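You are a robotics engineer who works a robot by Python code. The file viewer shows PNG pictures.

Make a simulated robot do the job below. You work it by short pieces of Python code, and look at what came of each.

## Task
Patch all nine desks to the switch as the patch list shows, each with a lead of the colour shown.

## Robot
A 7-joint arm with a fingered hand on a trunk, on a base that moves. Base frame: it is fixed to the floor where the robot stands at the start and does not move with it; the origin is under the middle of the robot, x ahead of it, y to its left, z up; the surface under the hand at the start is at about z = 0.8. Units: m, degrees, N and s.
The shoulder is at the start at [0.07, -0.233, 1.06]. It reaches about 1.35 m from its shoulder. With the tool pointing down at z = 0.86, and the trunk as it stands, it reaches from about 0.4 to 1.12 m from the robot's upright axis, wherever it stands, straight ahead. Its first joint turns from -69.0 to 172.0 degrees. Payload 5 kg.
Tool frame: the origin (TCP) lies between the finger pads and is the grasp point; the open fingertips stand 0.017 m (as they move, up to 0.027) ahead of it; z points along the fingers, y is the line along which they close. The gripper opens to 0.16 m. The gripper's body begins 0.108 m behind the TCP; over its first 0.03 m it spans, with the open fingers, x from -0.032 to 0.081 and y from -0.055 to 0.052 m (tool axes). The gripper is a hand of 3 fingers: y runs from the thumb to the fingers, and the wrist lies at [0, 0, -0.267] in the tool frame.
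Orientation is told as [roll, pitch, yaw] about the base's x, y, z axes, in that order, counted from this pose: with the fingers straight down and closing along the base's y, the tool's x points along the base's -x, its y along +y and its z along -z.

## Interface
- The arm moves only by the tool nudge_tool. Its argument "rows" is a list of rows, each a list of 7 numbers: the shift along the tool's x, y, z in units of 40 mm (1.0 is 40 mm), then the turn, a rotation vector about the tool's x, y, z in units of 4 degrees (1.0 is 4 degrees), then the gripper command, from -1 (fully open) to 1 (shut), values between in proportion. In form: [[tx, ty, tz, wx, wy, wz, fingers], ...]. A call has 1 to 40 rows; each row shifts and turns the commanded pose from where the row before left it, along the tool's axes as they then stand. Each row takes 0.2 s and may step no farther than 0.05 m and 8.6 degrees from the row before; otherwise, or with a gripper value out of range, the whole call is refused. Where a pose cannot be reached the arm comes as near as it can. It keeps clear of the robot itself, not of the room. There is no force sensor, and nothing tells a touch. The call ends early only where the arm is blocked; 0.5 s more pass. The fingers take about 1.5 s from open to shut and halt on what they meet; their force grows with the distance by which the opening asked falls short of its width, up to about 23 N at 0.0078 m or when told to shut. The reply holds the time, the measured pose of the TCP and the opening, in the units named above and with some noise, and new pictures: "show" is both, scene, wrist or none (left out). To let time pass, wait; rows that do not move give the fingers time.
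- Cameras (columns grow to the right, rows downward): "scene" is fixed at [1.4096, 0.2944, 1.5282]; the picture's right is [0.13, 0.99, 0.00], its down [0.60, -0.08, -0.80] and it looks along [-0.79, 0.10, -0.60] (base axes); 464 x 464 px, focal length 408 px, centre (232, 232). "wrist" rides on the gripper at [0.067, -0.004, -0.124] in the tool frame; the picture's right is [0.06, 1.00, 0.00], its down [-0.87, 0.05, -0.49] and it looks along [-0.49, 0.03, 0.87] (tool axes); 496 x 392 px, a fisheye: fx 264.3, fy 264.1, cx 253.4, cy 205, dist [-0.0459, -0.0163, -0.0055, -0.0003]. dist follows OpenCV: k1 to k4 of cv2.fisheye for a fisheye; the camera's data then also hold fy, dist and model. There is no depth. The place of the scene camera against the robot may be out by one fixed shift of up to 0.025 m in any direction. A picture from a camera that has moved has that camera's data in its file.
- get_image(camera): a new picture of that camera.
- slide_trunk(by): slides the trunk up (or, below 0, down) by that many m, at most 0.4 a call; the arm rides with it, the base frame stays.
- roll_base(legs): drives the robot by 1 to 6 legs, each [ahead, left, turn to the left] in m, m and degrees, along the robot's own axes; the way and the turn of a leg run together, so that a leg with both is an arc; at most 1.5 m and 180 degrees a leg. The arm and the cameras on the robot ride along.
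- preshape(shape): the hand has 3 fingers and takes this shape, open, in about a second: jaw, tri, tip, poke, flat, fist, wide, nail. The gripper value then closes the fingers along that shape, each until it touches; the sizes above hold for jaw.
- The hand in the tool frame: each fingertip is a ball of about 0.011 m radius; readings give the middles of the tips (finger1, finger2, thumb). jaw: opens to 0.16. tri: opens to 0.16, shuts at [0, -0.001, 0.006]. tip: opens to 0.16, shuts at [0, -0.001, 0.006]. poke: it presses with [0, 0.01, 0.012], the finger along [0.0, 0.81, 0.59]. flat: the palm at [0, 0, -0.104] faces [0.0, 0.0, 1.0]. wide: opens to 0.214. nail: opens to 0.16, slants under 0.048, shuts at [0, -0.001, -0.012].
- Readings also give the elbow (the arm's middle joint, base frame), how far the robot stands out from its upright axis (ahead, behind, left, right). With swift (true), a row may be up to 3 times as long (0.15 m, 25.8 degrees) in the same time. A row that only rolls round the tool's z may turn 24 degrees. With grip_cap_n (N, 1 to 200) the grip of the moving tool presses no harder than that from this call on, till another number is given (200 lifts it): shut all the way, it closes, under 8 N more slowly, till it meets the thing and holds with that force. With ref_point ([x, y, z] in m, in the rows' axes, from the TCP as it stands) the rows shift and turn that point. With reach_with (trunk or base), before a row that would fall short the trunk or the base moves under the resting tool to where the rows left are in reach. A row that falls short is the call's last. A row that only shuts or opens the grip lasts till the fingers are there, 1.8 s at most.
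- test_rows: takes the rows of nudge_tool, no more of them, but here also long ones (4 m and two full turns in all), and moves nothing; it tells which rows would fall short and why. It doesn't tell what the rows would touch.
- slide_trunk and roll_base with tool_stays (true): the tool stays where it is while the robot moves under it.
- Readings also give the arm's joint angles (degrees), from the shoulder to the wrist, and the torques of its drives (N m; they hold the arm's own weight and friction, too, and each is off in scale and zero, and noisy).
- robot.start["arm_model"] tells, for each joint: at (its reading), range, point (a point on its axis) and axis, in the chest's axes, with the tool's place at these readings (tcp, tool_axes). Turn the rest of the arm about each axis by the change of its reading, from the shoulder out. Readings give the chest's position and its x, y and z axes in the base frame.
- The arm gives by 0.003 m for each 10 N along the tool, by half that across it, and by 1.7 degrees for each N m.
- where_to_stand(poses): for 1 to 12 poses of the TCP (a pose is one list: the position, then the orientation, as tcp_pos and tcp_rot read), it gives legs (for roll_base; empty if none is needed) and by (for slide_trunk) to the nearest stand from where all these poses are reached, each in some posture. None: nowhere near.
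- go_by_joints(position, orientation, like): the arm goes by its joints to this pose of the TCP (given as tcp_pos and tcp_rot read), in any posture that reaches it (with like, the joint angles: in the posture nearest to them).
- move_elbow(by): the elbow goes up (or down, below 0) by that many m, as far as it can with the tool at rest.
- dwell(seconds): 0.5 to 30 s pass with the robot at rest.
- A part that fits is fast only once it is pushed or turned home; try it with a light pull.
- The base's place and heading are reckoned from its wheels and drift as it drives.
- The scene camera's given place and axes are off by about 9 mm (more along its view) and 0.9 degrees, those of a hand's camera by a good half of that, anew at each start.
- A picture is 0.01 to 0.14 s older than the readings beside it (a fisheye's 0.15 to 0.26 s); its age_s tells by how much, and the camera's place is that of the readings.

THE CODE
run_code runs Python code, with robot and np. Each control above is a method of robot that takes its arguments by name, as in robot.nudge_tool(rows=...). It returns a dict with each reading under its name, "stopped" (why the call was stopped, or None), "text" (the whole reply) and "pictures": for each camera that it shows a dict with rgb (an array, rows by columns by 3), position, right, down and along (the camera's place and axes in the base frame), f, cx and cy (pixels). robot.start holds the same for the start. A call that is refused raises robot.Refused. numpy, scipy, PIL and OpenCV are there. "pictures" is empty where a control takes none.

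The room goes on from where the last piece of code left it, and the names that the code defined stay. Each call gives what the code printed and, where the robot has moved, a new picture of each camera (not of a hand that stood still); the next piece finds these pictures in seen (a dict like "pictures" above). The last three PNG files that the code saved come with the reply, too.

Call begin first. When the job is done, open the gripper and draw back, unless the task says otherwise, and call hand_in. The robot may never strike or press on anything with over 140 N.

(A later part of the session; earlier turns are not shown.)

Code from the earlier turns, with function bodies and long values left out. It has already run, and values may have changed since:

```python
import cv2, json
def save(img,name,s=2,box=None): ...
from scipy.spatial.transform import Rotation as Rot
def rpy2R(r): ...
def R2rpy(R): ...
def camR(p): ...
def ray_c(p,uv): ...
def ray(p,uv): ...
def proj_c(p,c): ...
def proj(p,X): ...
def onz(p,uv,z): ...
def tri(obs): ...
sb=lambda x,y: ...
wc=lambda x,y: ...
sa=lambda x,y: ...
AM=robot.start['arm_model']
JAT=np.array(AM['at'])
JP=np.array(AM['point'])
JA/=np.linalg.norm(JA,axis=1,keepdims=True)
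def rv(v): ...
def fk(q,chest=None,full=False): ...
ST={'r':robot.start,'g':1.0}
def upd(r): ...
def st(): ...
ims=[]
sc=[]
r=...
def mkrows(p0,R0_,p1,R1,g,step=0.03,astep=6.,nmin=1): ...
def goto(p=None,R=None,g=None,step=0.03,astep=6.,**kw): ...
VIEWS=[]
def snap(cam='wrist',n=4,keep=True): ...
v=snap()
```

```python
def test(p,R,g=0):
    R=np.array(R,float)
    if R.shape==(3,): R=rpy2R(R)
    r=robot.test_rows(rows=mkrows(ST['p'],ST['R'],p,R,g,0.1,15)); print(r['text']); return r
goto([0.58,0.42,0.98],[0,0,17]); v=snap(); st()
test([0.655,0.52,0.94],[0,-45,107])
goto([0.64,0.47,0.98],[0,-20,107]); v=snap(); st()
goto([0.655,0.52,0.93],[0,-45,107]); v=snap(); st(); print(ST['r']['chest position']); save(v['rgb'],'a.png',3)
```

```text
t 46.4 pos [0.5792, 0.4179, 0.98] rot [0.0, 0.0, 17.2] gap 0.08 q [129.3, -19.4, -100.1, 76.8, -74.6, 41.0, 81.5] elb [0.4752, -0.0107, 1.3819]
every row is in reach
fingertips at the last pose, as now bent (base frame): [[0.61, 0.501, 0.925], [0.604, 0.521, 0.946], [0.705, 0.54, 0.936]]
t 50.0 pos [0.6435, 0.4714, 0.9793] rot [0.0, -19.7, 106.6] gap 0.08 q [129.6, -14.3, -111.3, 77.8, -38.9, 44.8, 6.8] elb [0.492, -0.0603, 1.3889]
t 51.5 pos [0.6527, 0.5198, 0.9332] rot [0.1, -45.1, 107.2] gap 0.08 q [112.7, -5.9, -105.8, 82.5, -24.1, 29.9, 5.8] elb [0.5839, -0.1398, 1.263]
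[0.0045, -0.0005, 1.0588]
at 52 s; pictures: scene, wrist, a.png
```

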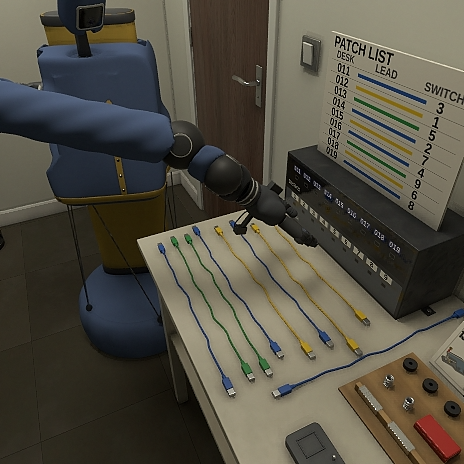

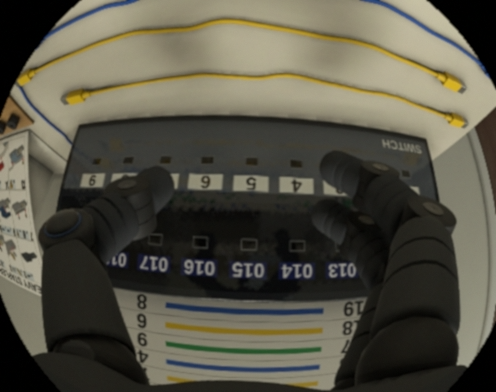

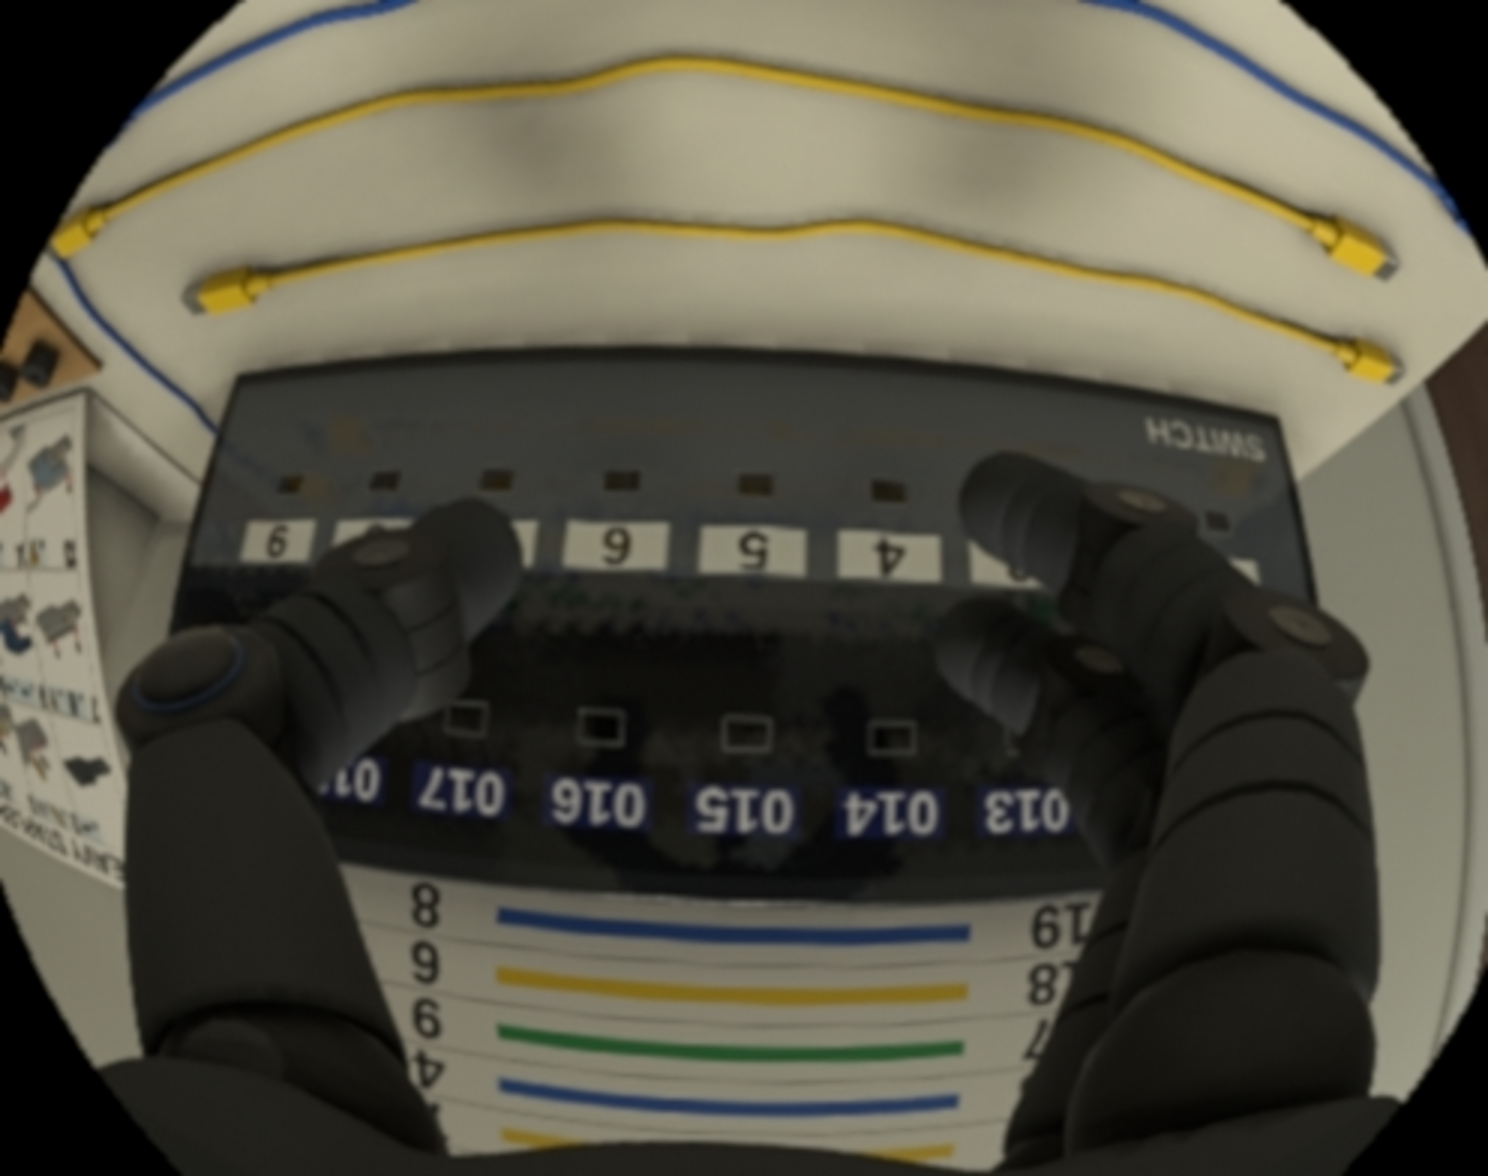

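```python
hd=np.radians(17.5); U=np.array([np.cos(hd),np.sin(hd),0]); N=np.array([-np.sin(hd),np.cos(hd),0]); Z=np.array([0,0,1.])
A=VIEWS[-1]
goto(np.array([0.655,0.52,0.87])+0.02*N,[0,-45,107]); B=snap(); st(); save(B['rgb'],'a.png',3)
goto(np.array([0.655,0.52,0.87])+0.02*N-0.12*U,[0,-45,107]); C=snap(); st(); save(C['rgb'],'b.png',3)
```

```text
t 52.6 pos [0.6471, 0.5396, 0.8682] rot [0.3, -45.3, 106.6] gap 0.08 q [108.7, -8.3, -108.3, 81.6, -22.4, 26.4, 4.5] elb [0.5957, -0.1147, 1.2277]
t 53.9 pos [0.5341, 0.5041, 0.8678] rot [-0.4, -44.8, 107.4] gap 0.08 q [110.8, -4.4, -105.2, 98.7, -23.7, 14.9, 10.0] elb [0.5924, -0.1526, 1.2491]
at 54 s; pictures: scene, wrist, a.png, b.png
```

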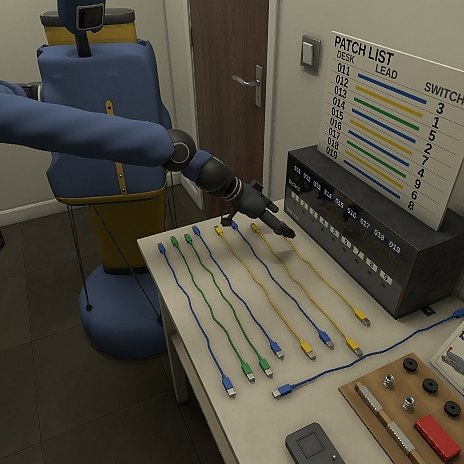

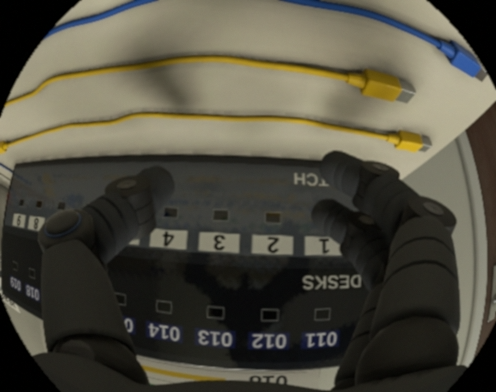

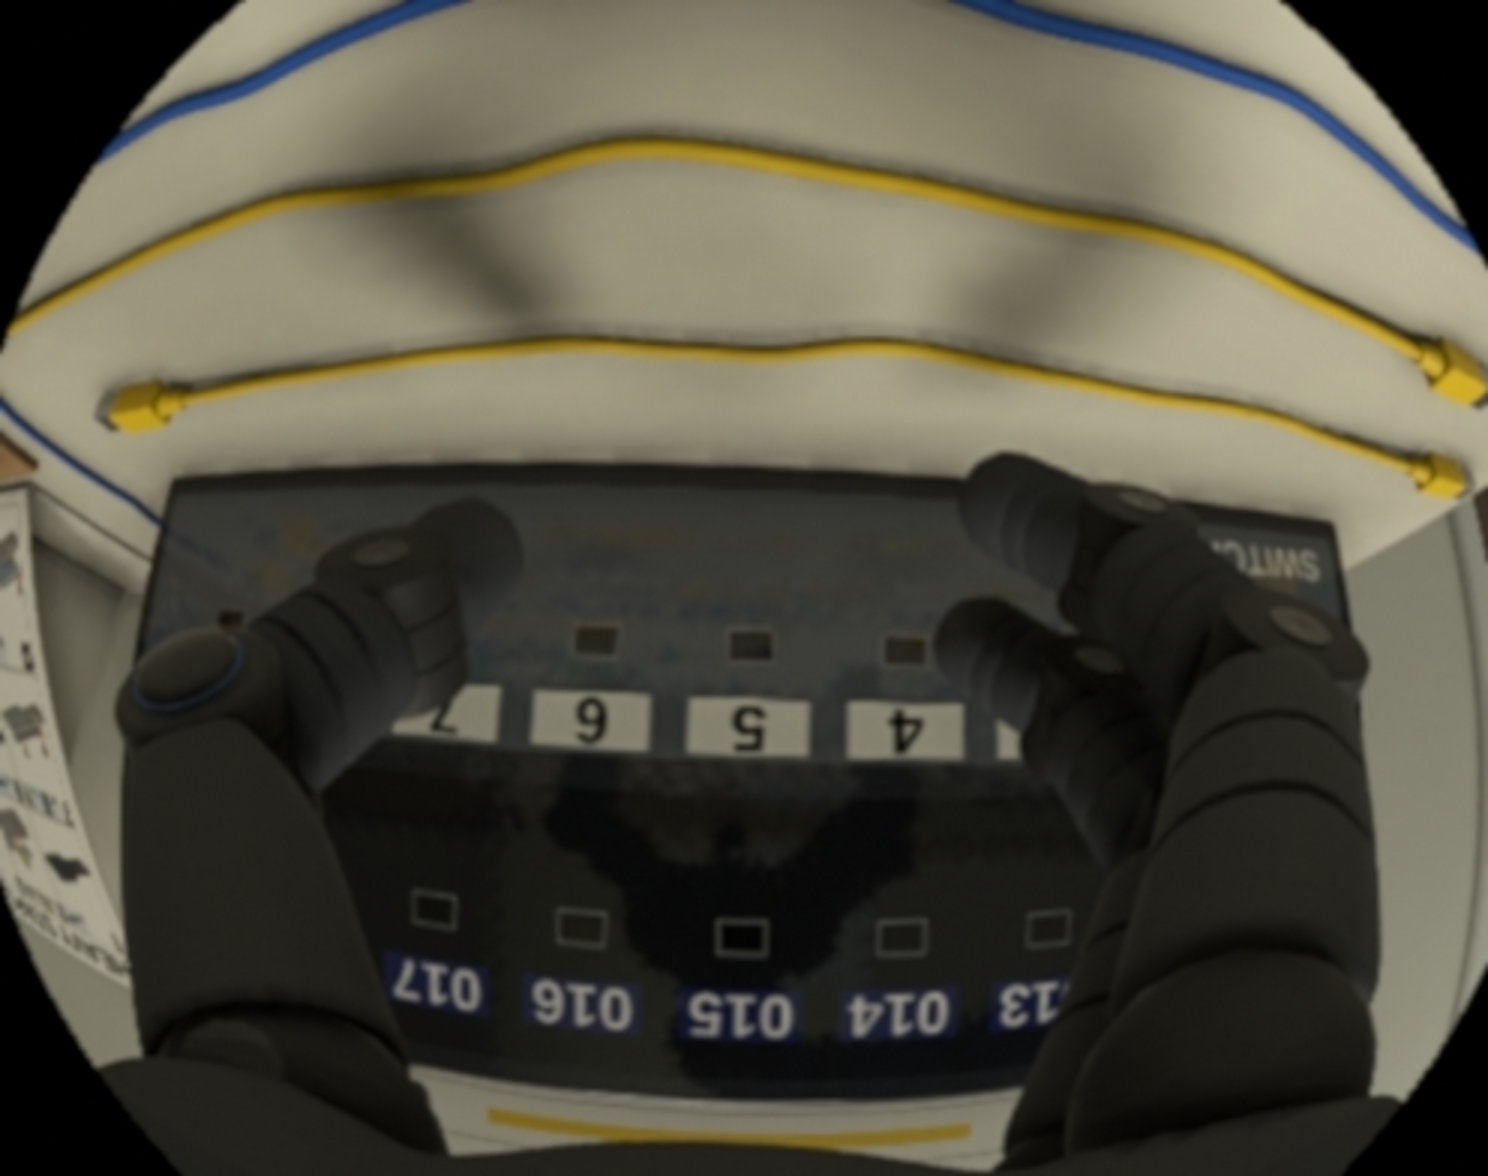

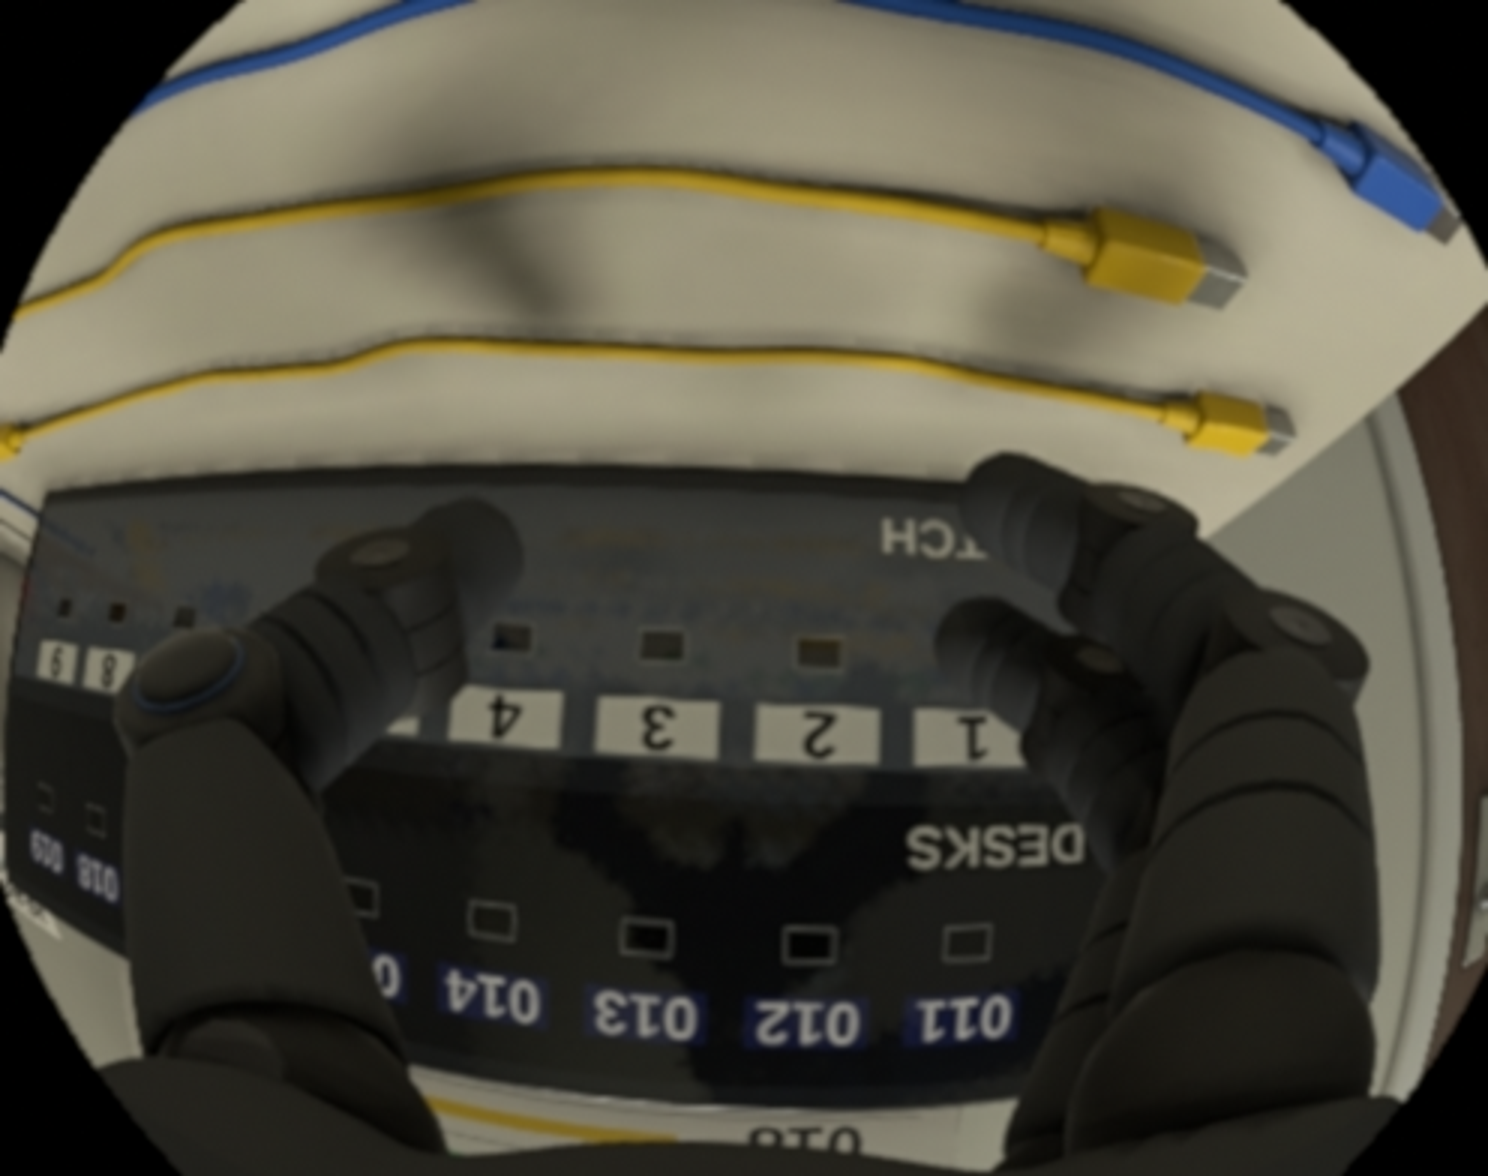

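```python
w3=lambda x,y:((x+.5)/3-.5,(y+.5)/3-.5)
P={}
for n,o in [('s4',[(A,w3(889,490)),(B,w3(905,651)),(C,w3(511,638))]),('s5',[(A,w3(756,485)),(B,w3(751,645))]),('s6',[(A,w3(622,481)),(B,w3(596,640))]),
 ('s9',[(A,w3(291,484)),(B,w3(231,619)),(C,w3(65,607))]),('s1',[(A,w3(1217,521)),(C,w3(970,655))]),
 ('d4',[(A,w3(892,737)),(B,w3(901,937)),(C,w3(492,920))]),('d5',[(A,w3(747,734)),(B,w3(741,937))]),('d3',[(B,w3(1049,929)),(C,w3(646,938))]),('d7',[(A,w3(466,720)),(B,w3(434,910))]),
 ('bl',[(A,w3(1279,417)),(B,w3(1333,522))]),('br',[(A,w3(239,376)),(B,w3(174,480)),(C,w3(46,492))])]:
    X,e=tri(o); P[n]=X; print(n,X,'u,n',X@U,X@N,e)
```

```text
s4 [0.576  0.6147 0.8558] u,n 0.7341512748329108 0.41305456551090974 [array([-1.8, -1.1]), array([1.5, 1.6]), array([ 0.6, -0.4])]
s5 [0.6149 0.6441 0.8507] u,n 0.780135812954653 0.42933962501707684 [array([-1.4, -0.1]), array([1.7, 0.1])]
s6 [0.6626 0.6563 0.8525] u,n 0.8293220456266112 0.4267073388953982 [array([-1.4, -0.3]), array([1.7, 0.3])]
s9 [0.7985 0.6902 0.8569] u,n 0.9691074089665292 0.4180860251809757 [array([-1.4, -1.3]), array([1.3, 2. ]), array([ 0.2, -0.4])]
s1 [0.4417 0.5724 0.8542] u,n 0.5933364016842109 0.4130911650815352 [array([-0.4, -0.8]), array([0.5, 1. ])]
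d4 [0.5747 0.615  0.9419] u,n 0.7330799770586698 0.4137159670857596 [array([-1.9, -0.9]), array([1.6, 1.6]), array([ 0.6, -0.7])]
d5 [0.6157 0.6387 0.9423] u,n 0.7792515207310545 0.4239638824154292 [array([-1.8, -0.1]), array([2. , 0.1])]
d3 [0.5307 0.6016 0.9414] u,n 0.6870010821555347 0.4141774068563159 [array([0. , 1.2]), array([ 0.1, -1.3])]
d7 [0.7081 0.6682 0.944 ] u,n 0.8762843966710083 0.4243346881022499 [array([-1.8, -0.5]), array([2. , 0.5])]
bl [0.367  0.5695 0.7828] u,n 0.5212394928616194 0.43280908783006283 [array([-0.3,  0.2]), array([ 0.3, -0.2])]
br [0.8504 0.708  0.799 ] u,n 1.0239340864686157 0.4195390508386776 [array([-1.1, -1.2]), array([1.1, 1.4]), array([ 0.1, -0.1])]
at 54 s; pictures: none, as the robot has not moved
```

```python
def W(u,n,z): return u*U+n*N+z*Z
def settle(n=3):
    upd(robot.dwell(seconds=0.5)); return snap(n=n)
CAL=[]
def calv(u,n,z,rot,g=-0.6):
    goto(W(u,n,z),rot,g=g); v=settle(); CAL.append(v); print(v['id'],end=' '); st()
calv(0.66,0.33,0.88,[0,-45,107])
calv(0.60,0.34,0.88,[0,-45,107])
calv(0.60,0.34,0.95,[0,-45,107])
calv(0.66,0.33,0.95,[0,-25,107])
calv(0.66,0.33,0.88,[0,-25,107])
calv(0.70,0.32,0.90,[0,-30,80])
calv(0.72,0.32,0.90,[0,-30,130])
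calv(0.78,0.33,0.88,[0,-45,107])
calv(0.78,0.33,0.93,[0,-60,107])
calv(0.78,0.32,0.92,[20,-45,107])
calv(0.78,0.32,0.92,[-20,-45,107])
save(np.vstack([np.hstack([v['rgb'] for v in CAL[i:i+4]]) for i in (0,4,7)]),'a.png',1)
```

```text
8 t 55.0 pos [0.5309, 0.5133, 0.8797] rot [0.5, -45.0, 106.9] gap 0.1266 q [111.1, -5.1, -104.3, 97.5, -24.2, 16.0, 10.8] elb [0.591, -0.1469, 1.2526]
9 t 56.6 pos [0.4691, 0.5018, 0.8809] rot [-0.1, -44.6, 106.9] gap 0.1265 q [112.3, -5.0, -102.8, 105.0, -24.7, 9.5, 15.0] elb [0.5902, -0.1485, 1.2628]
10 t 58.2 pos [0.4711, 0.5064, 0.9485] rot [-0.6, -45.2, 106.9] gap 0.1265 q [116.1, -3.8, -99.2, 103.9, -26.0, 13.7, 17.6] elb [0.5732, -0.1595, 1.2973]
11 t 59.9 pos [0.5311, 0.5142, 0.9508] rot [0.3, -25.4, 107.2] gap 0.1265 q [125.8, -13.6, -103.4, 88.4, -37.5, 32.6, 14.8] elb [0.5107, -0.0627, 1.3684]
12 t 61.4 pos [0.5308, 0.5141, 0.8777] rot [0.1, -24.9, 107.4] gap 0.1265 q [122.1, -15.2, -106.6, 89.9, -35.8, 27.6, 14.3] elb [0.5269, -0.0519, 1.3339]
13 t 63.4 pos [0.572, 0.5146, 0.9017] rot [-0.2, -29.8, 79.9] gap 0.1265 q [121.2, -12.4, -102.9, 93.8, -41.3, 12.0, 38.2] elb [0.54, -0.0757, 1.3331]
14 t 66.1 pos [0.5894, 0.5217, 0.9013] rot [-0.2, -30.0, 130.0] gap 0.1265 q [120.8, -16.7, -112.7, 76.4, -27.8, 47.4, -9.4] elb [0.5301, -0.0368, 1.3183]
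15 t 68.2 pos [0.6438, 0.549, 0.8801] rot [0.1, -45.1, 106.8] gap 0.1265 q [109.2, -9.0, -107.1, 80.9, -23.6, 26.7, 4.6] elb [0.5929, -0.1093, 1.2277]
16 t 69.8 pos [0.6451, 0.5484, 0.9292] rot [0.0, -60.0, 107.3] gap 0.1265 q [103.0, -2.9, -101.9, 84.2, -15.8, 24.2, 2.5] elb [0.613, -0.1661, 1.1834]
17 t 71.7 pos [0.6478, 0.5407, 0.9207] rot [20.0, -45.2, 106.6] gap 0.1265 q [108.6, -14.2, -108.2, 63.7, -25.1, 57.8, 0.6] elb [0.5788, -0.0587, 1.2222]
18 t 74.1 pos [0.6464, 0.5381, 0.9196] rot [-19.5, -44.7, 107.0] gap 0.1265 q [115.2, -6.5, -106.0, 93.5, -25.4, 1.7, 12.2] elb [0.5749, -0.1336, 1.2872]
at 74 s; pictures: scene, wrist, a.png
```

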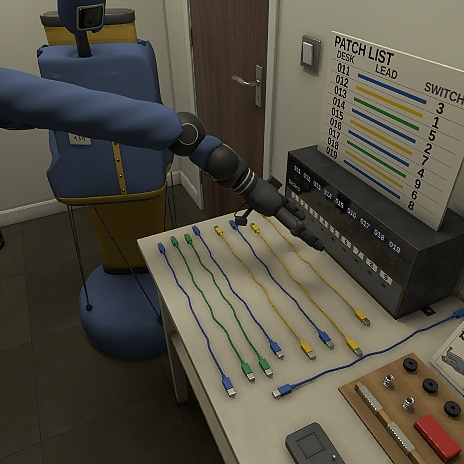

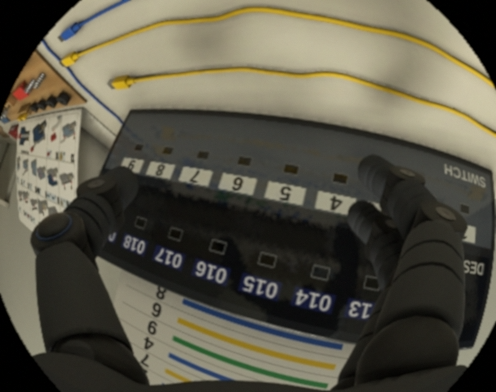

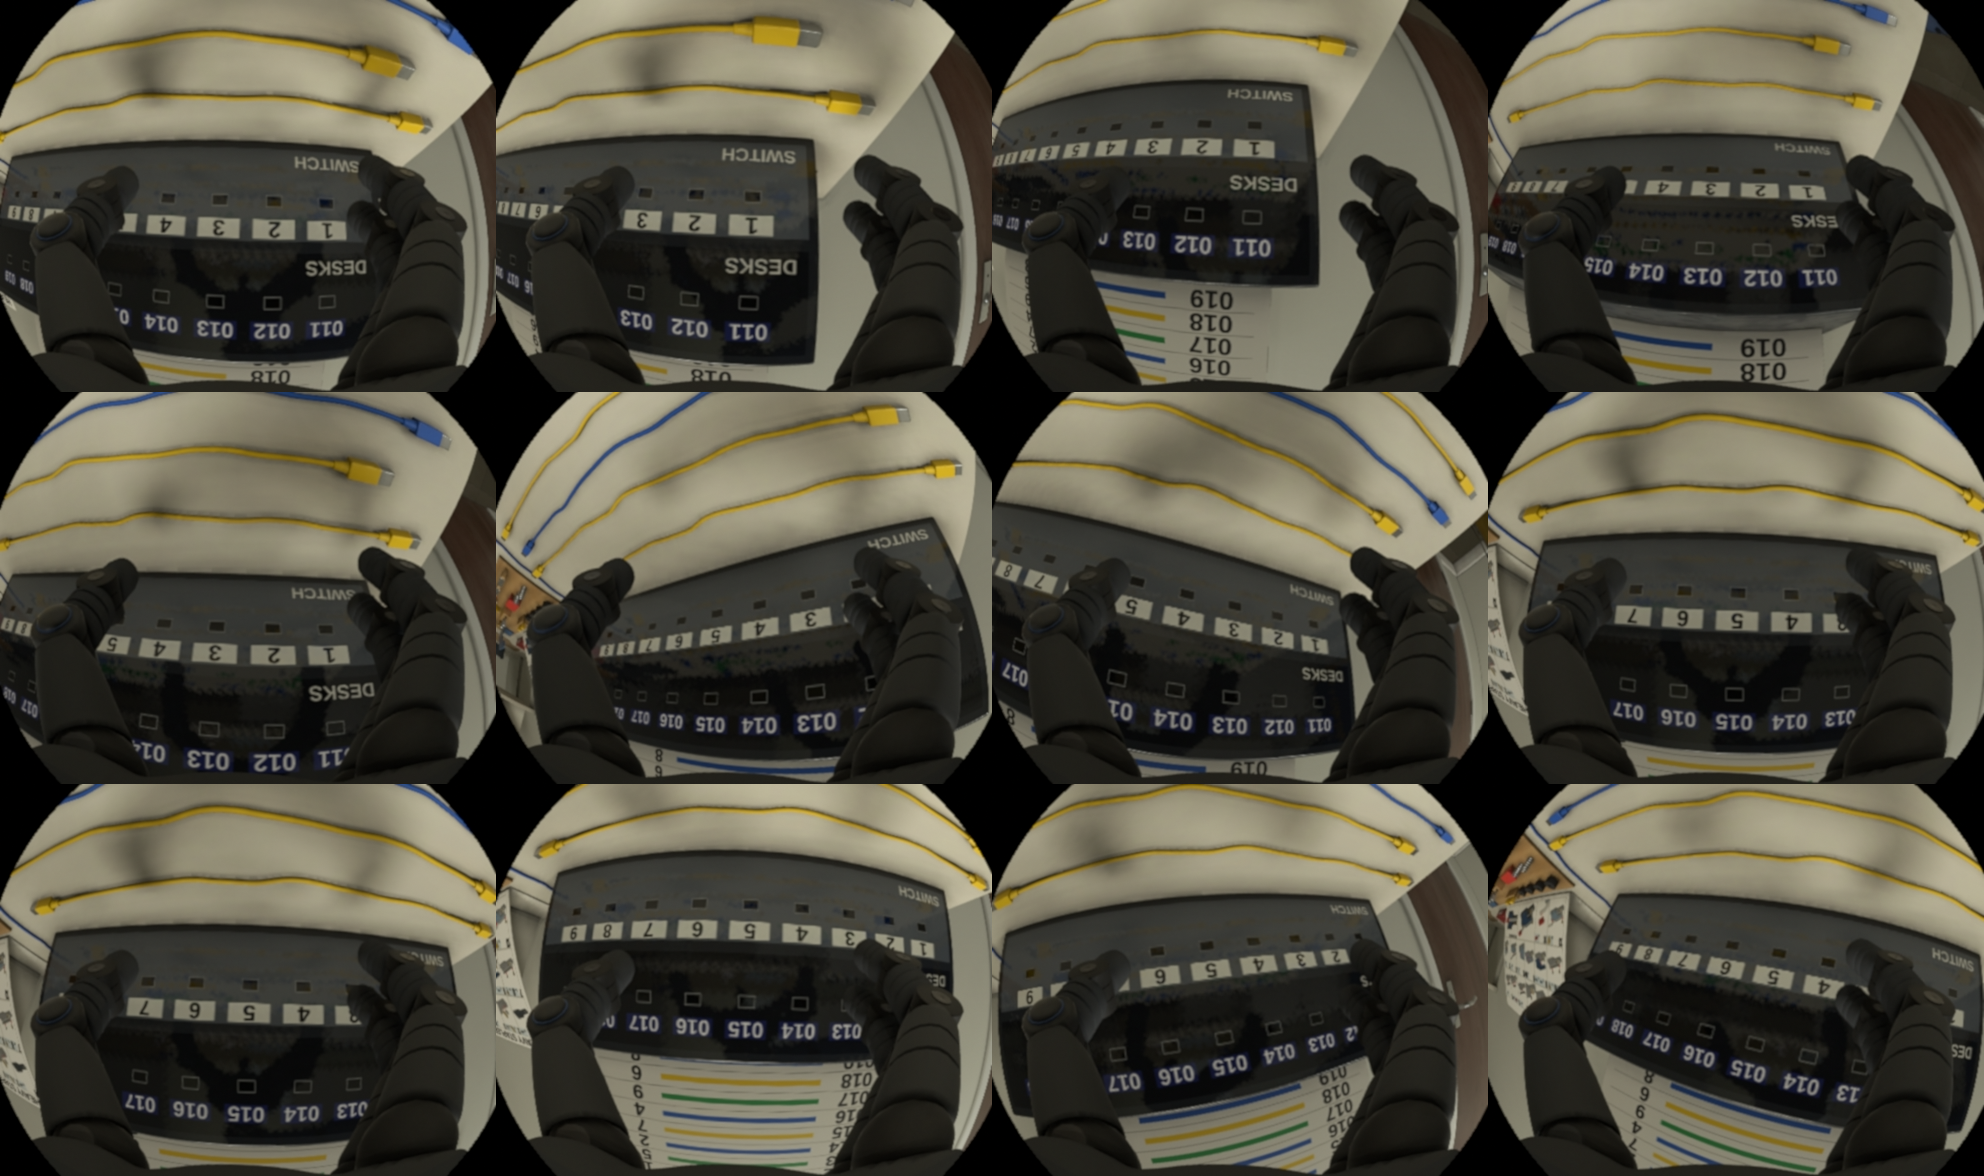

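```python
calv(0.87,0.33,0.88,[0,-45,107])
calv(0.94,0.34,0.89,[0,-45,107])
calv(0.92,0.34,0.95,[0,-30,107])
calv(0.88,0.32,0.90,[0,-30,80])
calv(0.88,0.32,0.90,[0,-30,130])
calv(0.90,0.375,0.90,[0,-45,107])
calv(0.78,0.375,0.90,[0,-45,107])
calv(0.66,0.375,0.90,[0,-45,107])
calv(0.70,0.25,0.90,[0,-40,107])
calv(0.85,0.25,0.90,[0,-40,107])
def ortho(p,O,e1,e2,r1,r2,res=0.0005):
    a=np.arange(r1[0],r1[1],res); b=np.arange(r2[1],r2[0],-res)
    X=O+a[None,:,None]*e1+b[:,None,None]*e2
    uv=proj(p,X).astype(np.float32)
    return cv2.remap(p['rgb'].astype(np.float32),uv[...,0],uv[...,1],cv2.INTER_CUBIC).clip(0,255)
o=[ortho(CAL[i],N*0.416,U,Z,(0.52,1.04),(0.79,1.0)) for i in (1,7,12)]
save(np.vstack(o)*1.4,'a.png',1.2) if False else save((np.vstack(o)*1.4).clip(0,255),'a.png',1.2)
```

```text
19 t 75.8 pos [0.7321, 0.5789, 0.8796] rot [-0.3, -45.1, 107.1] gap 0.1265 q [107.2, -14.4, -110.0, 64.2, -23.3, 36.7, 0.2] elb [0.5845, -0.056, 1.2069]
20 t 78.2 pos [0.7949, 0.6077, 0.8908] rot [0.0, -45.1, 107.1] gap 0.1265 q [105.5, -21.8, -113.2, 46.0, -23.8, 47.9, -2.6] elb [0.5638, 0.0046, 1.1825]
off by [ 12.1204   3.1869 -43.9   ] [10.6785  3.0395  0.1244]
21 t 79.4 pos [0.7872, 0.6046, 0.9059] rot [-0.3, -41.1, 107.3] gap 0.1265 q [108.6, -23.1, -114.6, 45.8, -26.2, 49.4, -1.9] elb [0.5509, 0.0209, 1.2065]
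22 t 81.9 pos [0.7438, 0.5666, 0.9017] rot [-0.3, -29.8, 79.8] gap 0.1265 q [116.7, -19.8, -110.2, 65.6, -39.9, 26.6, 23.6] elb [0.5351, -0.0099, 1.2799]
off by [-0.4451  0.2895 -0.1   ] [  0.1761   0.3003 -20.5995]
23 t 84.5 pos [0.7425, 0.5701, 0.9] rot [0.2, -30.3, 109.3] gap 0.1265 q [114.1, -23.0, -114.6, 53.3, -36.2, 48.3, -5.5] elb [0.5356, 0.0186, 1.2532]
24 t 86.1 pos [0.7458, 0.6265, 0.9007] rot [-0.3, -44.7, 107.2] gap 0.1265 q [106.0, -21.2, -107.4, 51.7, -29.6, 41.7, -4.4] elb [0.5643, 0.0049, 1.1909]
25 t 87.9 pos [0.6323, 0.592, 0.9008] rot [0.2, -44.9, 107.3] gap 0.1265 q [106.8, -12.7, -101.0, 75.6, -31.4, 26.7, 1.1] elb [0.587, -0.0721, 1.2108]
26 t 90.5 pos [0.5173, 0.5592, 0.8991] rot [0.0, -45.0, 106.7] gap 0.1265 q [107.2, -8.6, -97.1, 93.3, -32.6, 14.4, 8.6] elb [0.596, -0.1147, 1.2178]
27 t 92.6 pos [0.5956, 0.4488, 0.8996] rot [-0.1, -40.0, 107.0] gap 0.1265 q [110.4, 0.3, -101.0, 95.9, -34.4, 21.4, 4.2] elb [0.596, -0.2006, 1.2496]
28 t 94.7 pos [0.7325, 0.4916, 0.9004] rot [0.2, -40.0, 107.0] gap 0.1265 q [109.0, -7.2, -105.2, 72.3, -34.9, 35.3, -5.4] elb [0.597, -0.1279, 1.2331]
at 95 s; pictures: scene, wrist, a.png
```

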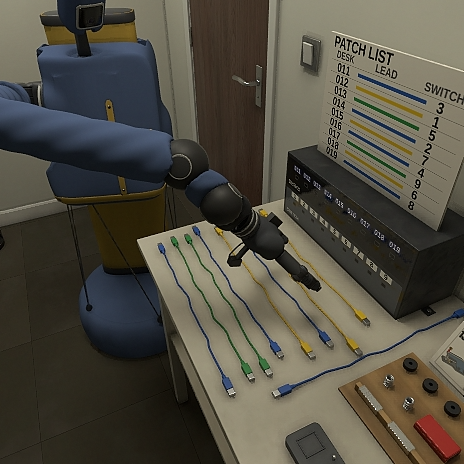

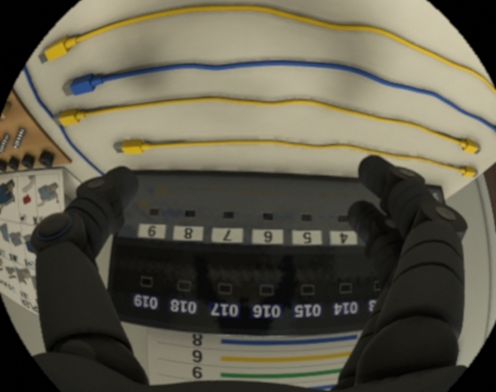

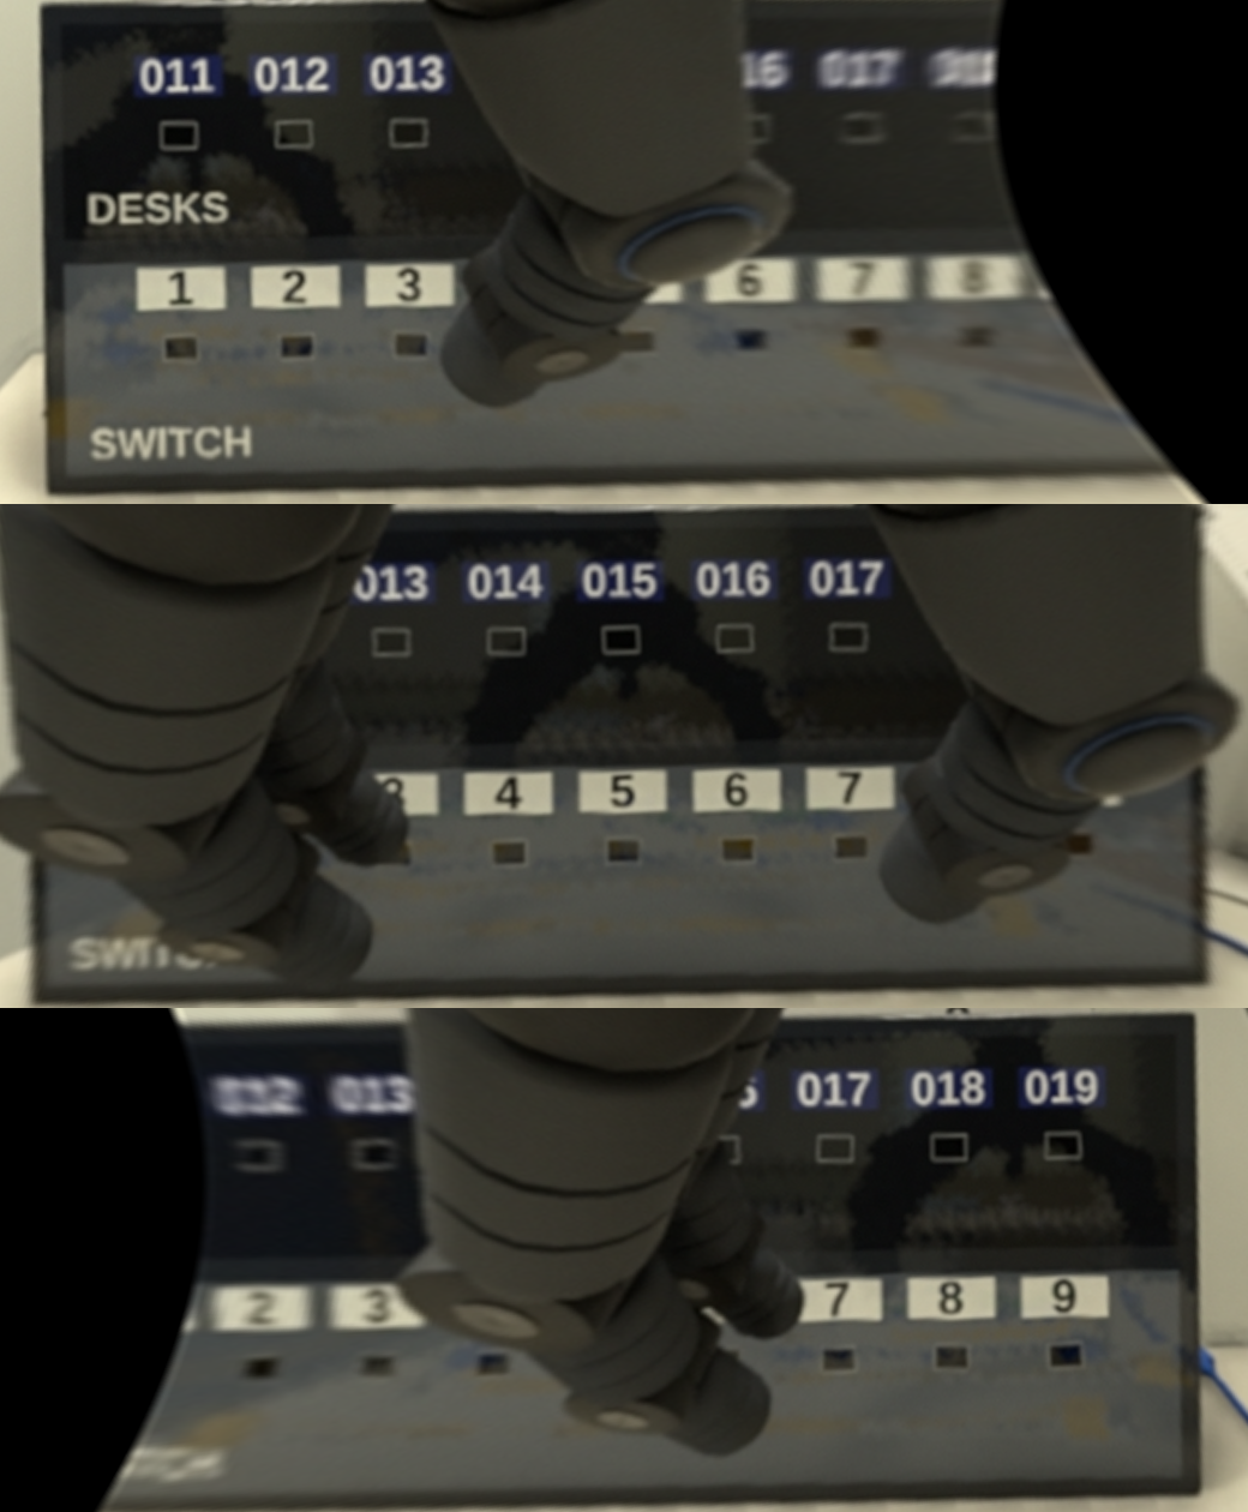

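```python
from scipy.optimize import least_squares
rel=np.array([np.r_[v['tR'].T@(v['position']-v['tp']),Rot.from_matrix(v['tR'].T@camR(v)).as_rotvec()] for v in CAL]); print(rel.mean(0),rel.std(0))
HE0_t=rel.mean(0)[:3]; HE0_R=rv(rel.mean(0)[3:])
HE=np.zeros(6)
def cal(v,he=None,d=None):
    he=HE if he is None else he
    p=dict(v); R=camR(v); t=v['position']+R@he[:3]; R=R@rv(he[3:])
    if d is not None: t=t+d[:3]; R=rv(d[3:])@R
    p['position']=t; p['right'],p['down'],p['along']=R.T; return p
PL=np.array([0.416,17.5])
def plane(pl=None):
    pl=PL if pl is None else pl
    h=np.radians(pl[1]); e1=np.array([np.cos(h),np.sin(h),0]); n=np.array([-np.sin(h),np.cos(h),0])
    O=W(0.78,pl[0],0)-0.78*e1
    return O,e1,n
FE={}
for k in range(9):
    u=0.779+(k-4)*0.0473
    FE['sl%d'%k]=[u,0.880,0.022,0.012]; FE['dl%d'%k]=[u,0.968,0.021,0.011]; FE['dp%d'%k]=[u,0.943,0.011,0.009]
FE['DESKS']=[0.586,0.914,0.034,0.011]; FE['SWITCH']=[0.591,0.816,0.036,0.010]
def gray(a): return a.mean(2).astype(np.float32)
def patch(p,c,hw,hh,res=0.0004):
    O,e1,n=plane(); nx=int(round(hw/res)); ny=int(round(hh/res))
    a=c[0]+np.arange(-nx,nx+1)*res; b=c[1]-np.arange(-ny,ny+1)*res
    uv=proj(p,O+a[None,:,None]*e1+b[:,None,None]*Z).astype(np.float32)
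    return cv2.remap(gray(p['rgb']),uv[...,0],uv[...,1],cv2.INTER_CUBIC),uv
def match(T,I):
    m=cv2.matchTemplate(I,T,cv2.TM_CCOEFF_NORMED); y,x=np.unravel_index(m.argmax(),m.shape)
    if y in(0,m.shape[0]-1) or x in(0,m.shape[1]-1): return 0,0,0
    dx=(m[y,x-1]-m[y,x+1])/2/(m[y,x-1]-2*m[y,x]+m[y,x+1]); dy=(m[y-1,x]-m[y+1,x])/2/(m[y-1,x]-2*m[y,x]+m[y+1,x])
    return m[y,x],x+dx-(m.shape[1]-1)/2,y+dy-(m.shape[0]-1)/2
def refview(name):
    k=int(name[2]) if name[:2] in('sl','dl','dp') else 0
    return [1,1,0,0,7,7,11,12,12][k]
TPL={}
def gather(srch=0.007):
    obs=[]; O,e1,n=plane()
    for name,f in FE.items():
        T,_=patch(cal(CAL[refview(name)]),f[:2],f[2],f[3]); TPL[name]=T
        for i,v in enumerate(CAL):
            p=cal(v); I,uv=patch(p,f[:2],f[2]+srch,f[3]+srch)
            c=uv[uv.shape[0]//2,uv.shape[1]//2]
            if np.hypot(c[0]-253,c[1]-205)>215 or c[1]>370: continue
            s,dx,dy=match(T,I)
            if s>(0.75 if name[:2]=='dp' else 0.9): obs.append((name,i,proj(p,O+(f[0]+dx*0.0004)*e1+(f[1]-dy*0.0004)*Z),s))
    return obs
names=list(FE)
def solve(obs,perview=None):
    global HE,PL
    nv=len(CAL)
    byv=[[o for o in obs if o[1]==i] for i in range(nv)]
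    idx=[np.array([names.index(o[0]) for o in b],int) for b in byv]; uvs=[np.array([o[2] for o in b]).reshape(-1,2) for b in byv]
    def res(x):
        O,e1,n=plane(x[6:8]); F=x[8:8+2*len(names)].reshape(-1,2); X=O+F[:,:1]*e1+F[:,1:]*Z; out=[]
        D=x[8+2*len(names):].reshape(-1,6)
        for i in range(nv):
            if len(idx[i]): out.append((proj(cal(CAL[i],x[:6],D[i] if perview else None),X[idx[i]])-uvs[i]).ravel())
        if perview: out.append((D/np.array([perview[0]]*3+[perview[1]]*3)).ravel()*0.15)
        return np.concatenate(out)
    x0=np.r_[HE,PL,np.array([FE[n][:2] for n in names]).ravel(),np.zeros(6*nv if perview else 0)]
    s=least_squares(res,x0,loss='soft_l1',f_scale=0.5,x_scale='jac')
    HE=s.x[:6];PL=s.x[6:8]
    for j,n in enumerate(names): FE[n][:2]=s.x[8+2*j:10+2*j]
    print(len(obs),'rms',np.sqrt(np.mean(s.fun[:2*len(obs)]**2)),'HE',HE[:3]*1000,np.degrees(HE[3:]),'PL',PL)
    return s
for it in range(3):
    obs=gather(); s=solve(obs)
print([sum(o[1]==i for o in obs) for i in range(len(CAL))])
```

```text
[ 0.0672 -0.0046 -0.1248 -0.4123 -0.3868  1.4723] [0.0008 0.0009 0.0008 0.0013 0.0021 0.0008]
273 rms 0.7223622860575031 HE [1.901  3.2303 1.3172] [-0.0049  0.3206  0.664 ] PL [ 0.4108 17.9669]
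292 rms 0.7221262142364512 HE [2.2043 3.2282 1.366 ] [-0.0454  0.2653  0.6656] PL [ 0.4108 17.9628]
291 rms 0.7212582764125374 HE [2.1584 3.2155 1.3368] [-0.0581  0.2793  0.6653] PL [ 0.4108 17.9763]
[15, 12, 15, 17, 11, 18, 16, 14, 17, 15, 16, 13, 8, 9, 10, 12, 11, 12, 13, 21, 16]
at 95 s; pictures: none, as the robot has not moved
```

```python
HE_a=HE.copy()
s=solve(obs,perview=(0.001,0.003)); D=s.x[8+2*len(names):].reshape(-1,6); print(np.c_[D[:,:3]*1000,np.degrees(D[:,3:])])
for v in CAL:
    v['pos0']=v['position'].copy(); v['R0']=camR(v)
def cal(v,he=None,d=None):
    he=HE if he is None else he
    p=dict(v); R=v['tR']@HE0_R; t=v['tp']+v['tR']@HE0_t+R@he[:3]; R=R@rv(he[3:])
    if d is not None: t=t+d[:3]; R=rv(d[3:])@R
    p['position']=t; p['right'],p['down'],p['along']=R.T; return p
s=solve(obs)
s=solve(obs,perview=(0.001,0.003)); D=s.x[8+2*len(names):].reshape(-1,6); print(np.c_[D[:,:3]*1000,np.degrees(D[:,3:])])
```

```text
291 rms 0.07260378001668949 HE [4.1046 2.4947 1.807 ] [0.0249 0.2059 0.5872] PL [ 0.4108 17.9651]
[[-0.2552 -0.1719 -0.1092 -0.0193  0.0401  0.046 ]
 [ 0.6303  0.084  -0.6856 -0.0761 -0.0369 -0.0165]
 [-0.7191  0.2937  0.588   0.0403  0.0064 -0.0359]
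 [ 1.1348 -0.3128 -0.3513  0.0047  0.0175 -0.0823]
 [ 0.2238 -0.2553  0.2994 -0.0074 -0.0979  0.0023]
 [ 0.7247  0.4118  0.5291  0.1199 -0.0226 -0.041 ]
 [ 0.2149  0.3431  0.2951 -0.0488  0.0444 -0.0102]
 [ 0.2656  0.3168 -0.9128  0.0315  0.0351 -0.0093]
 [-0.9933 -0.2345 -0.3545  0.0135 -0.0043 -0.004 ]
 [ 0.8849  0.3178 -0.279  -0.0096 -0.0009 -0.0305]
 [-0.1317  1.1827  0.604   0.0176 -0.0666  0.0125]
 [-0.402   0.3362  0.335   0.0532  0.0131  0.0176]
 [ 0.3592  0.2775 -0.0992  0.0284  0.0387 -0.0286]
 [-0.1418 -0.0229 -0.6619 -0.1314 -0.0281 -0.0005]
 [ 0.3115 -0.3566 -0.0687  0.0597  0.0025  0.0628]
 [-0.3031  0.5359 -0.2989 -0.0199 -0.0249 -0.048 ]
 [-0.173  -0.6947  0.4266 -0.0074 -0.0552  0.0548]
 [-0.904  -0.5106  0.8142  0.0279 -0.0492 -0.0705]
 [-0.2367  0.0673 -0.3759 -0.0281  0.0595 -0.0078]
 [-0.7067 -1.2623  0.3285 -0.0028  0.0231  0.1065]
 [ 0.2299 -0.3681 -0.0331 -0.0759 -0.0256  0.0885]]
291 rms 0.6238400348999731 HE [3.9464 3.231  1.7992] [0.0234 0.2144 0.5637] PL [ 0.412  17.7746]
291 rms 0.07299618891811713 HE [5.2112 3.5558 2.0993] [0.0356 0.1497 0.6078] PL [ 0.4121 17.9182]
[[-0.049   0.4198 -0.0235  0.0038 -0.0676 -0.0555]
 [-0.3877  0.8762  0.0575  0.1118 -0.0992 -0.0957]
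 [ 0.7922 -0.4153 -0.3731 -0.0693  0.0536  0.1583]
 [-0.0078 -0.1979 -0.2822  0.0274  0.0004 -0.005 ]
 [-0.363   0.0016  0.9379  0.0336 -0.0034 -0.0164]
 [-0.5093 -0.5802 -0.1883  0.1059  0.0442 -0.0484]
 [-0.124  -0.2977 -0.1554 -0.0912  0.0287  0.0259]
 [-0.5756 -0.1138 -0.3605  0.0297  0.0089  0.1164]
 [-0.3324 -0.7127 -0.1651  0.0017 -0.0095  0.014 ]
 [ 0.1276  0.9312 -0.5327 -0.026   0.0121  0.0248]
 [ 0.4647  0.8251  0.418   0.0066 -0.0517  0.0018]
 [-0.3478 -1.287   0.1583  0.0743  0.0057 -0.0028]
 [-1.0034  0.2689 -0.5572  0.002  -0.0038  0.092 ]
 [ 0.3733 -0.1823  0.1328 -0.0803  0.0047 -0.0155]
 [ 0.2624  0.8322 -1.015  -0.0291  0.095   0.0282]
 [ 0.1986 -0.3078  0.2548 -0.0667 -0.0281 -0.0565]
 [ 0.9912  0.5598  0.5144  0.0002  0.0194  0.0047]
 [-0.498  -0.058  -0.4063  0.0006 -0.0692 -0.1537]
 [ 0.8766 -0.4765  0.857  -0.0297 -0.0029 -0.0199]
 [-0.3037 -0.9334  0.2295  0.0121 -0.0227 -0.0158]
 [ 0.4467  0.8407  0.5105  0.0342 -0.0013 -0.0281]]
at 95 s; pictures: none, as the robot has not moved
```

```python
HE0_t=np.array([0.067,-0.004,-0.124])+0*HE0_t if False else HE0_t
def cal(v,he=None,d=None):
    he=HE if he is None else he
    p=dict(v); R1=v['tR']@HE0_R; R2=camR(v); R=R1@rv(0.6*Rot.from_matrix(R1.T@R2).as_rotvec())
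    tc=0.5*(v['tp']+v['tR']@HE0_t+v['position']); t=tc+R@he[:3]; R=R@rv(he[3:])
    if d is not None: t=t+d[:3]; R=rv(d[3:])@R
    p['position']=t; p['right'],p['down'],p['along']=R.T; return p
s=solve(obs)
s=solve(obs,perview=(0.0004,0.001)); D=s.x[8+2*len(names):].reshape(-1,6); print(D.std(0)*1000)
CALD=D
for n in names: print(n,np.round(FE[n][:2],4),end='; ')
O,U,N=plane(); print(O,U,N,O@N,O@U)
# close views of plug L7a
X=onz(cal(CAL[1]),[(775-496,32)],0.806)[0]; print(X,X@U,X@N)
PV=[]
def camat(tp_,R,dist,uv=(253,110)):
    R=rpy2R(R) if np.shape(R)==(3,) else R
    d=HE0_R@rv(HE[3:])@ray_c(CAL[0],uv)[0]
    return tp_-R@(HE0_t+HE0_R@HE[:3]+d*dist)
for rot in ([0,-20,107],[0,0,107],[0,0,60],[0,0,18]):
    p=camat(X,rot,0.17 if rot[1]==0 else 0.15); print(p,p@N)
```

```text
291 rms 0.45500547266210184 HE [3.2409 3.4289 1.6222] [0.038  0.2346 0.5897] PL [ 0.4115 17.8865]
291 rms 0.07528631536772556 HE [4.7917 2.9858 1.9233] [0.0137 0.1743 0.5777] PL [ 0.4115 17.9745]
[0.3047 0.383  0.2943 0.4407 0.3962 0.4777]
sl0 [0.5867 0.8814]; dl0 [0.5876 0.9657]; dp0 [0.5871 0.9416]; sl1 [0.6323 0.881 ]; dl1 [0.633  0.9655]; dp1 [0.6326 0.9409]; sl2 [0.6763 0.8833]; dl2 [0.6773 0.9678]; dp2 [0.6763 0.9433]; sl3 [0.7224 0.8824]; dl3 [0.7232 0.9675]; dp3 [0.7226 0.9428]; sl4 [0.7748 0.8808]; dl4 [0.7755 0.9657]; dp4 [0.775  0.9415]; sl5 [0.8206 0.8805]; dl5 [0.822  0.9653]; dp5 [0.8214 0.9406]; sl6 [0.8676 0.8853]; dl6 [0.8683 0.9697]; dp6 [0.8681 0.9454]; sl7 [0.9181 0.8837]; dl7 [0.9191 0.9691]; dp7 [0.9195 0.9447]; sl8 [0.964 0.883]; dl8 [0.9651 0.9687]; dp8 [0.965  0.9442]; DESKS [0.5835 0.9139]; SWITCH [0.587  0.8193]; [-0.1218  0.3863  0.    ] [0.9512 0.3086 0.    ] [-0.3086  0.9512  0.    ] 0.404979840352208 0.0033808225456053763
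[0.4702 0.4514 0.806 ] 0.5865854299416428 0.2843001867067805
[0.4637 0.4816 0.8424] 0.31504084709180546
[0.4617 0.489  0.8495] 0.32262514078270754
[0.4919 0.4832 0.8495] 0.30786574665106625
[0.5076 0.4606 0.8495] 0.2814528243983295
at 95 s; pictures: none, as the robot has not moved
```

```python
goto(W(0.62,0.28,0.92),[0,-20,108],g=0)
for rot,dist,uv in (([0,-40,108],0.125,(253,90)),([0,0,108],0.17,(253,110)),([0,0,60],0.17,(253,110)),([0,0,18],0.17,(253,110))):
    p=camat(X,rot,dist,uv); p[2]=max(p[2],0.85); print(p@N)
    goto(p,rot,g=0); v=settle(6); PV.append(v); st()
def crop(v,X,h=40,s=6):
    c=proj(cal(v) if v.get('model') else v,X); M=np.array([[s,0,-(c[0]-h)*s],[0,s,-(c[1]-h)*s]],np.float32)
    return cv2.warpAffine(v['rgb'].astype(np.float32),M,(2*h*s,2*h*s),flags=cv2.INTER_CUBIC).clip(0,255)
save(np.vstack([np.hstack([crop(v,X,55,6) for v in PV[:2]]),np.hstack([crop(v,X,55,6) for v in PV[2:]])]),'a.png',1)
```

```text
0.32621166709011046
t 99.1 pos [0.4582, 0.49, 0.8525] rot [0.3, -40.3, 108.0] gap 0.0796 q [108.3, -5.5, -99.5, 105.0, -33.5, 9.5, 11.7] elb [0.5994, -0.1438, 1.2276]
0.32268067964196295
off by [-1.4875 -0.9273 -1.9   ] [9.6925 3.1774 0.2992]
t 101.9 pos [0.46, 0.4903, 0.8486] rot [0.1, -10.2, 108.3] gap 0.0797 q [123.7, -21.7, -101.5, 91.3, -52.5, 28.3, 14.2] elb [0.4999, 0.0082, 1.3346]
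0.30786574665106625
off by [-13.2934  -0.6465   1.5   ] [ 4.7745 -0.0144 22.8458]
t 104.0 pos [0.4791, 0.4826, 0.8512] rot [1.5, -4.5, 82.8] gap 0.0797 q [112.9, -23.5, -91.6, 84.4, -76.0, 20.9, 28.2] elb [0.5295, 0.0274, 1.2531]
0.2814528243983295
off by [-21.6091  14.0231   0.5   ] [ 3.2899 -1.0673 47.3291]
t 105.5 pos [0.486, 0.4748, 0.8505] rot [1.7, -2.9, 65.4] gap 0.0797 q [115.9, -23.6, -94.3, 84.6, -73.6, 23.8, 46.2] elb [0.5204, 0.0247, 1.2732]
at 106 s; pictures: scene, wrist, a.png
```

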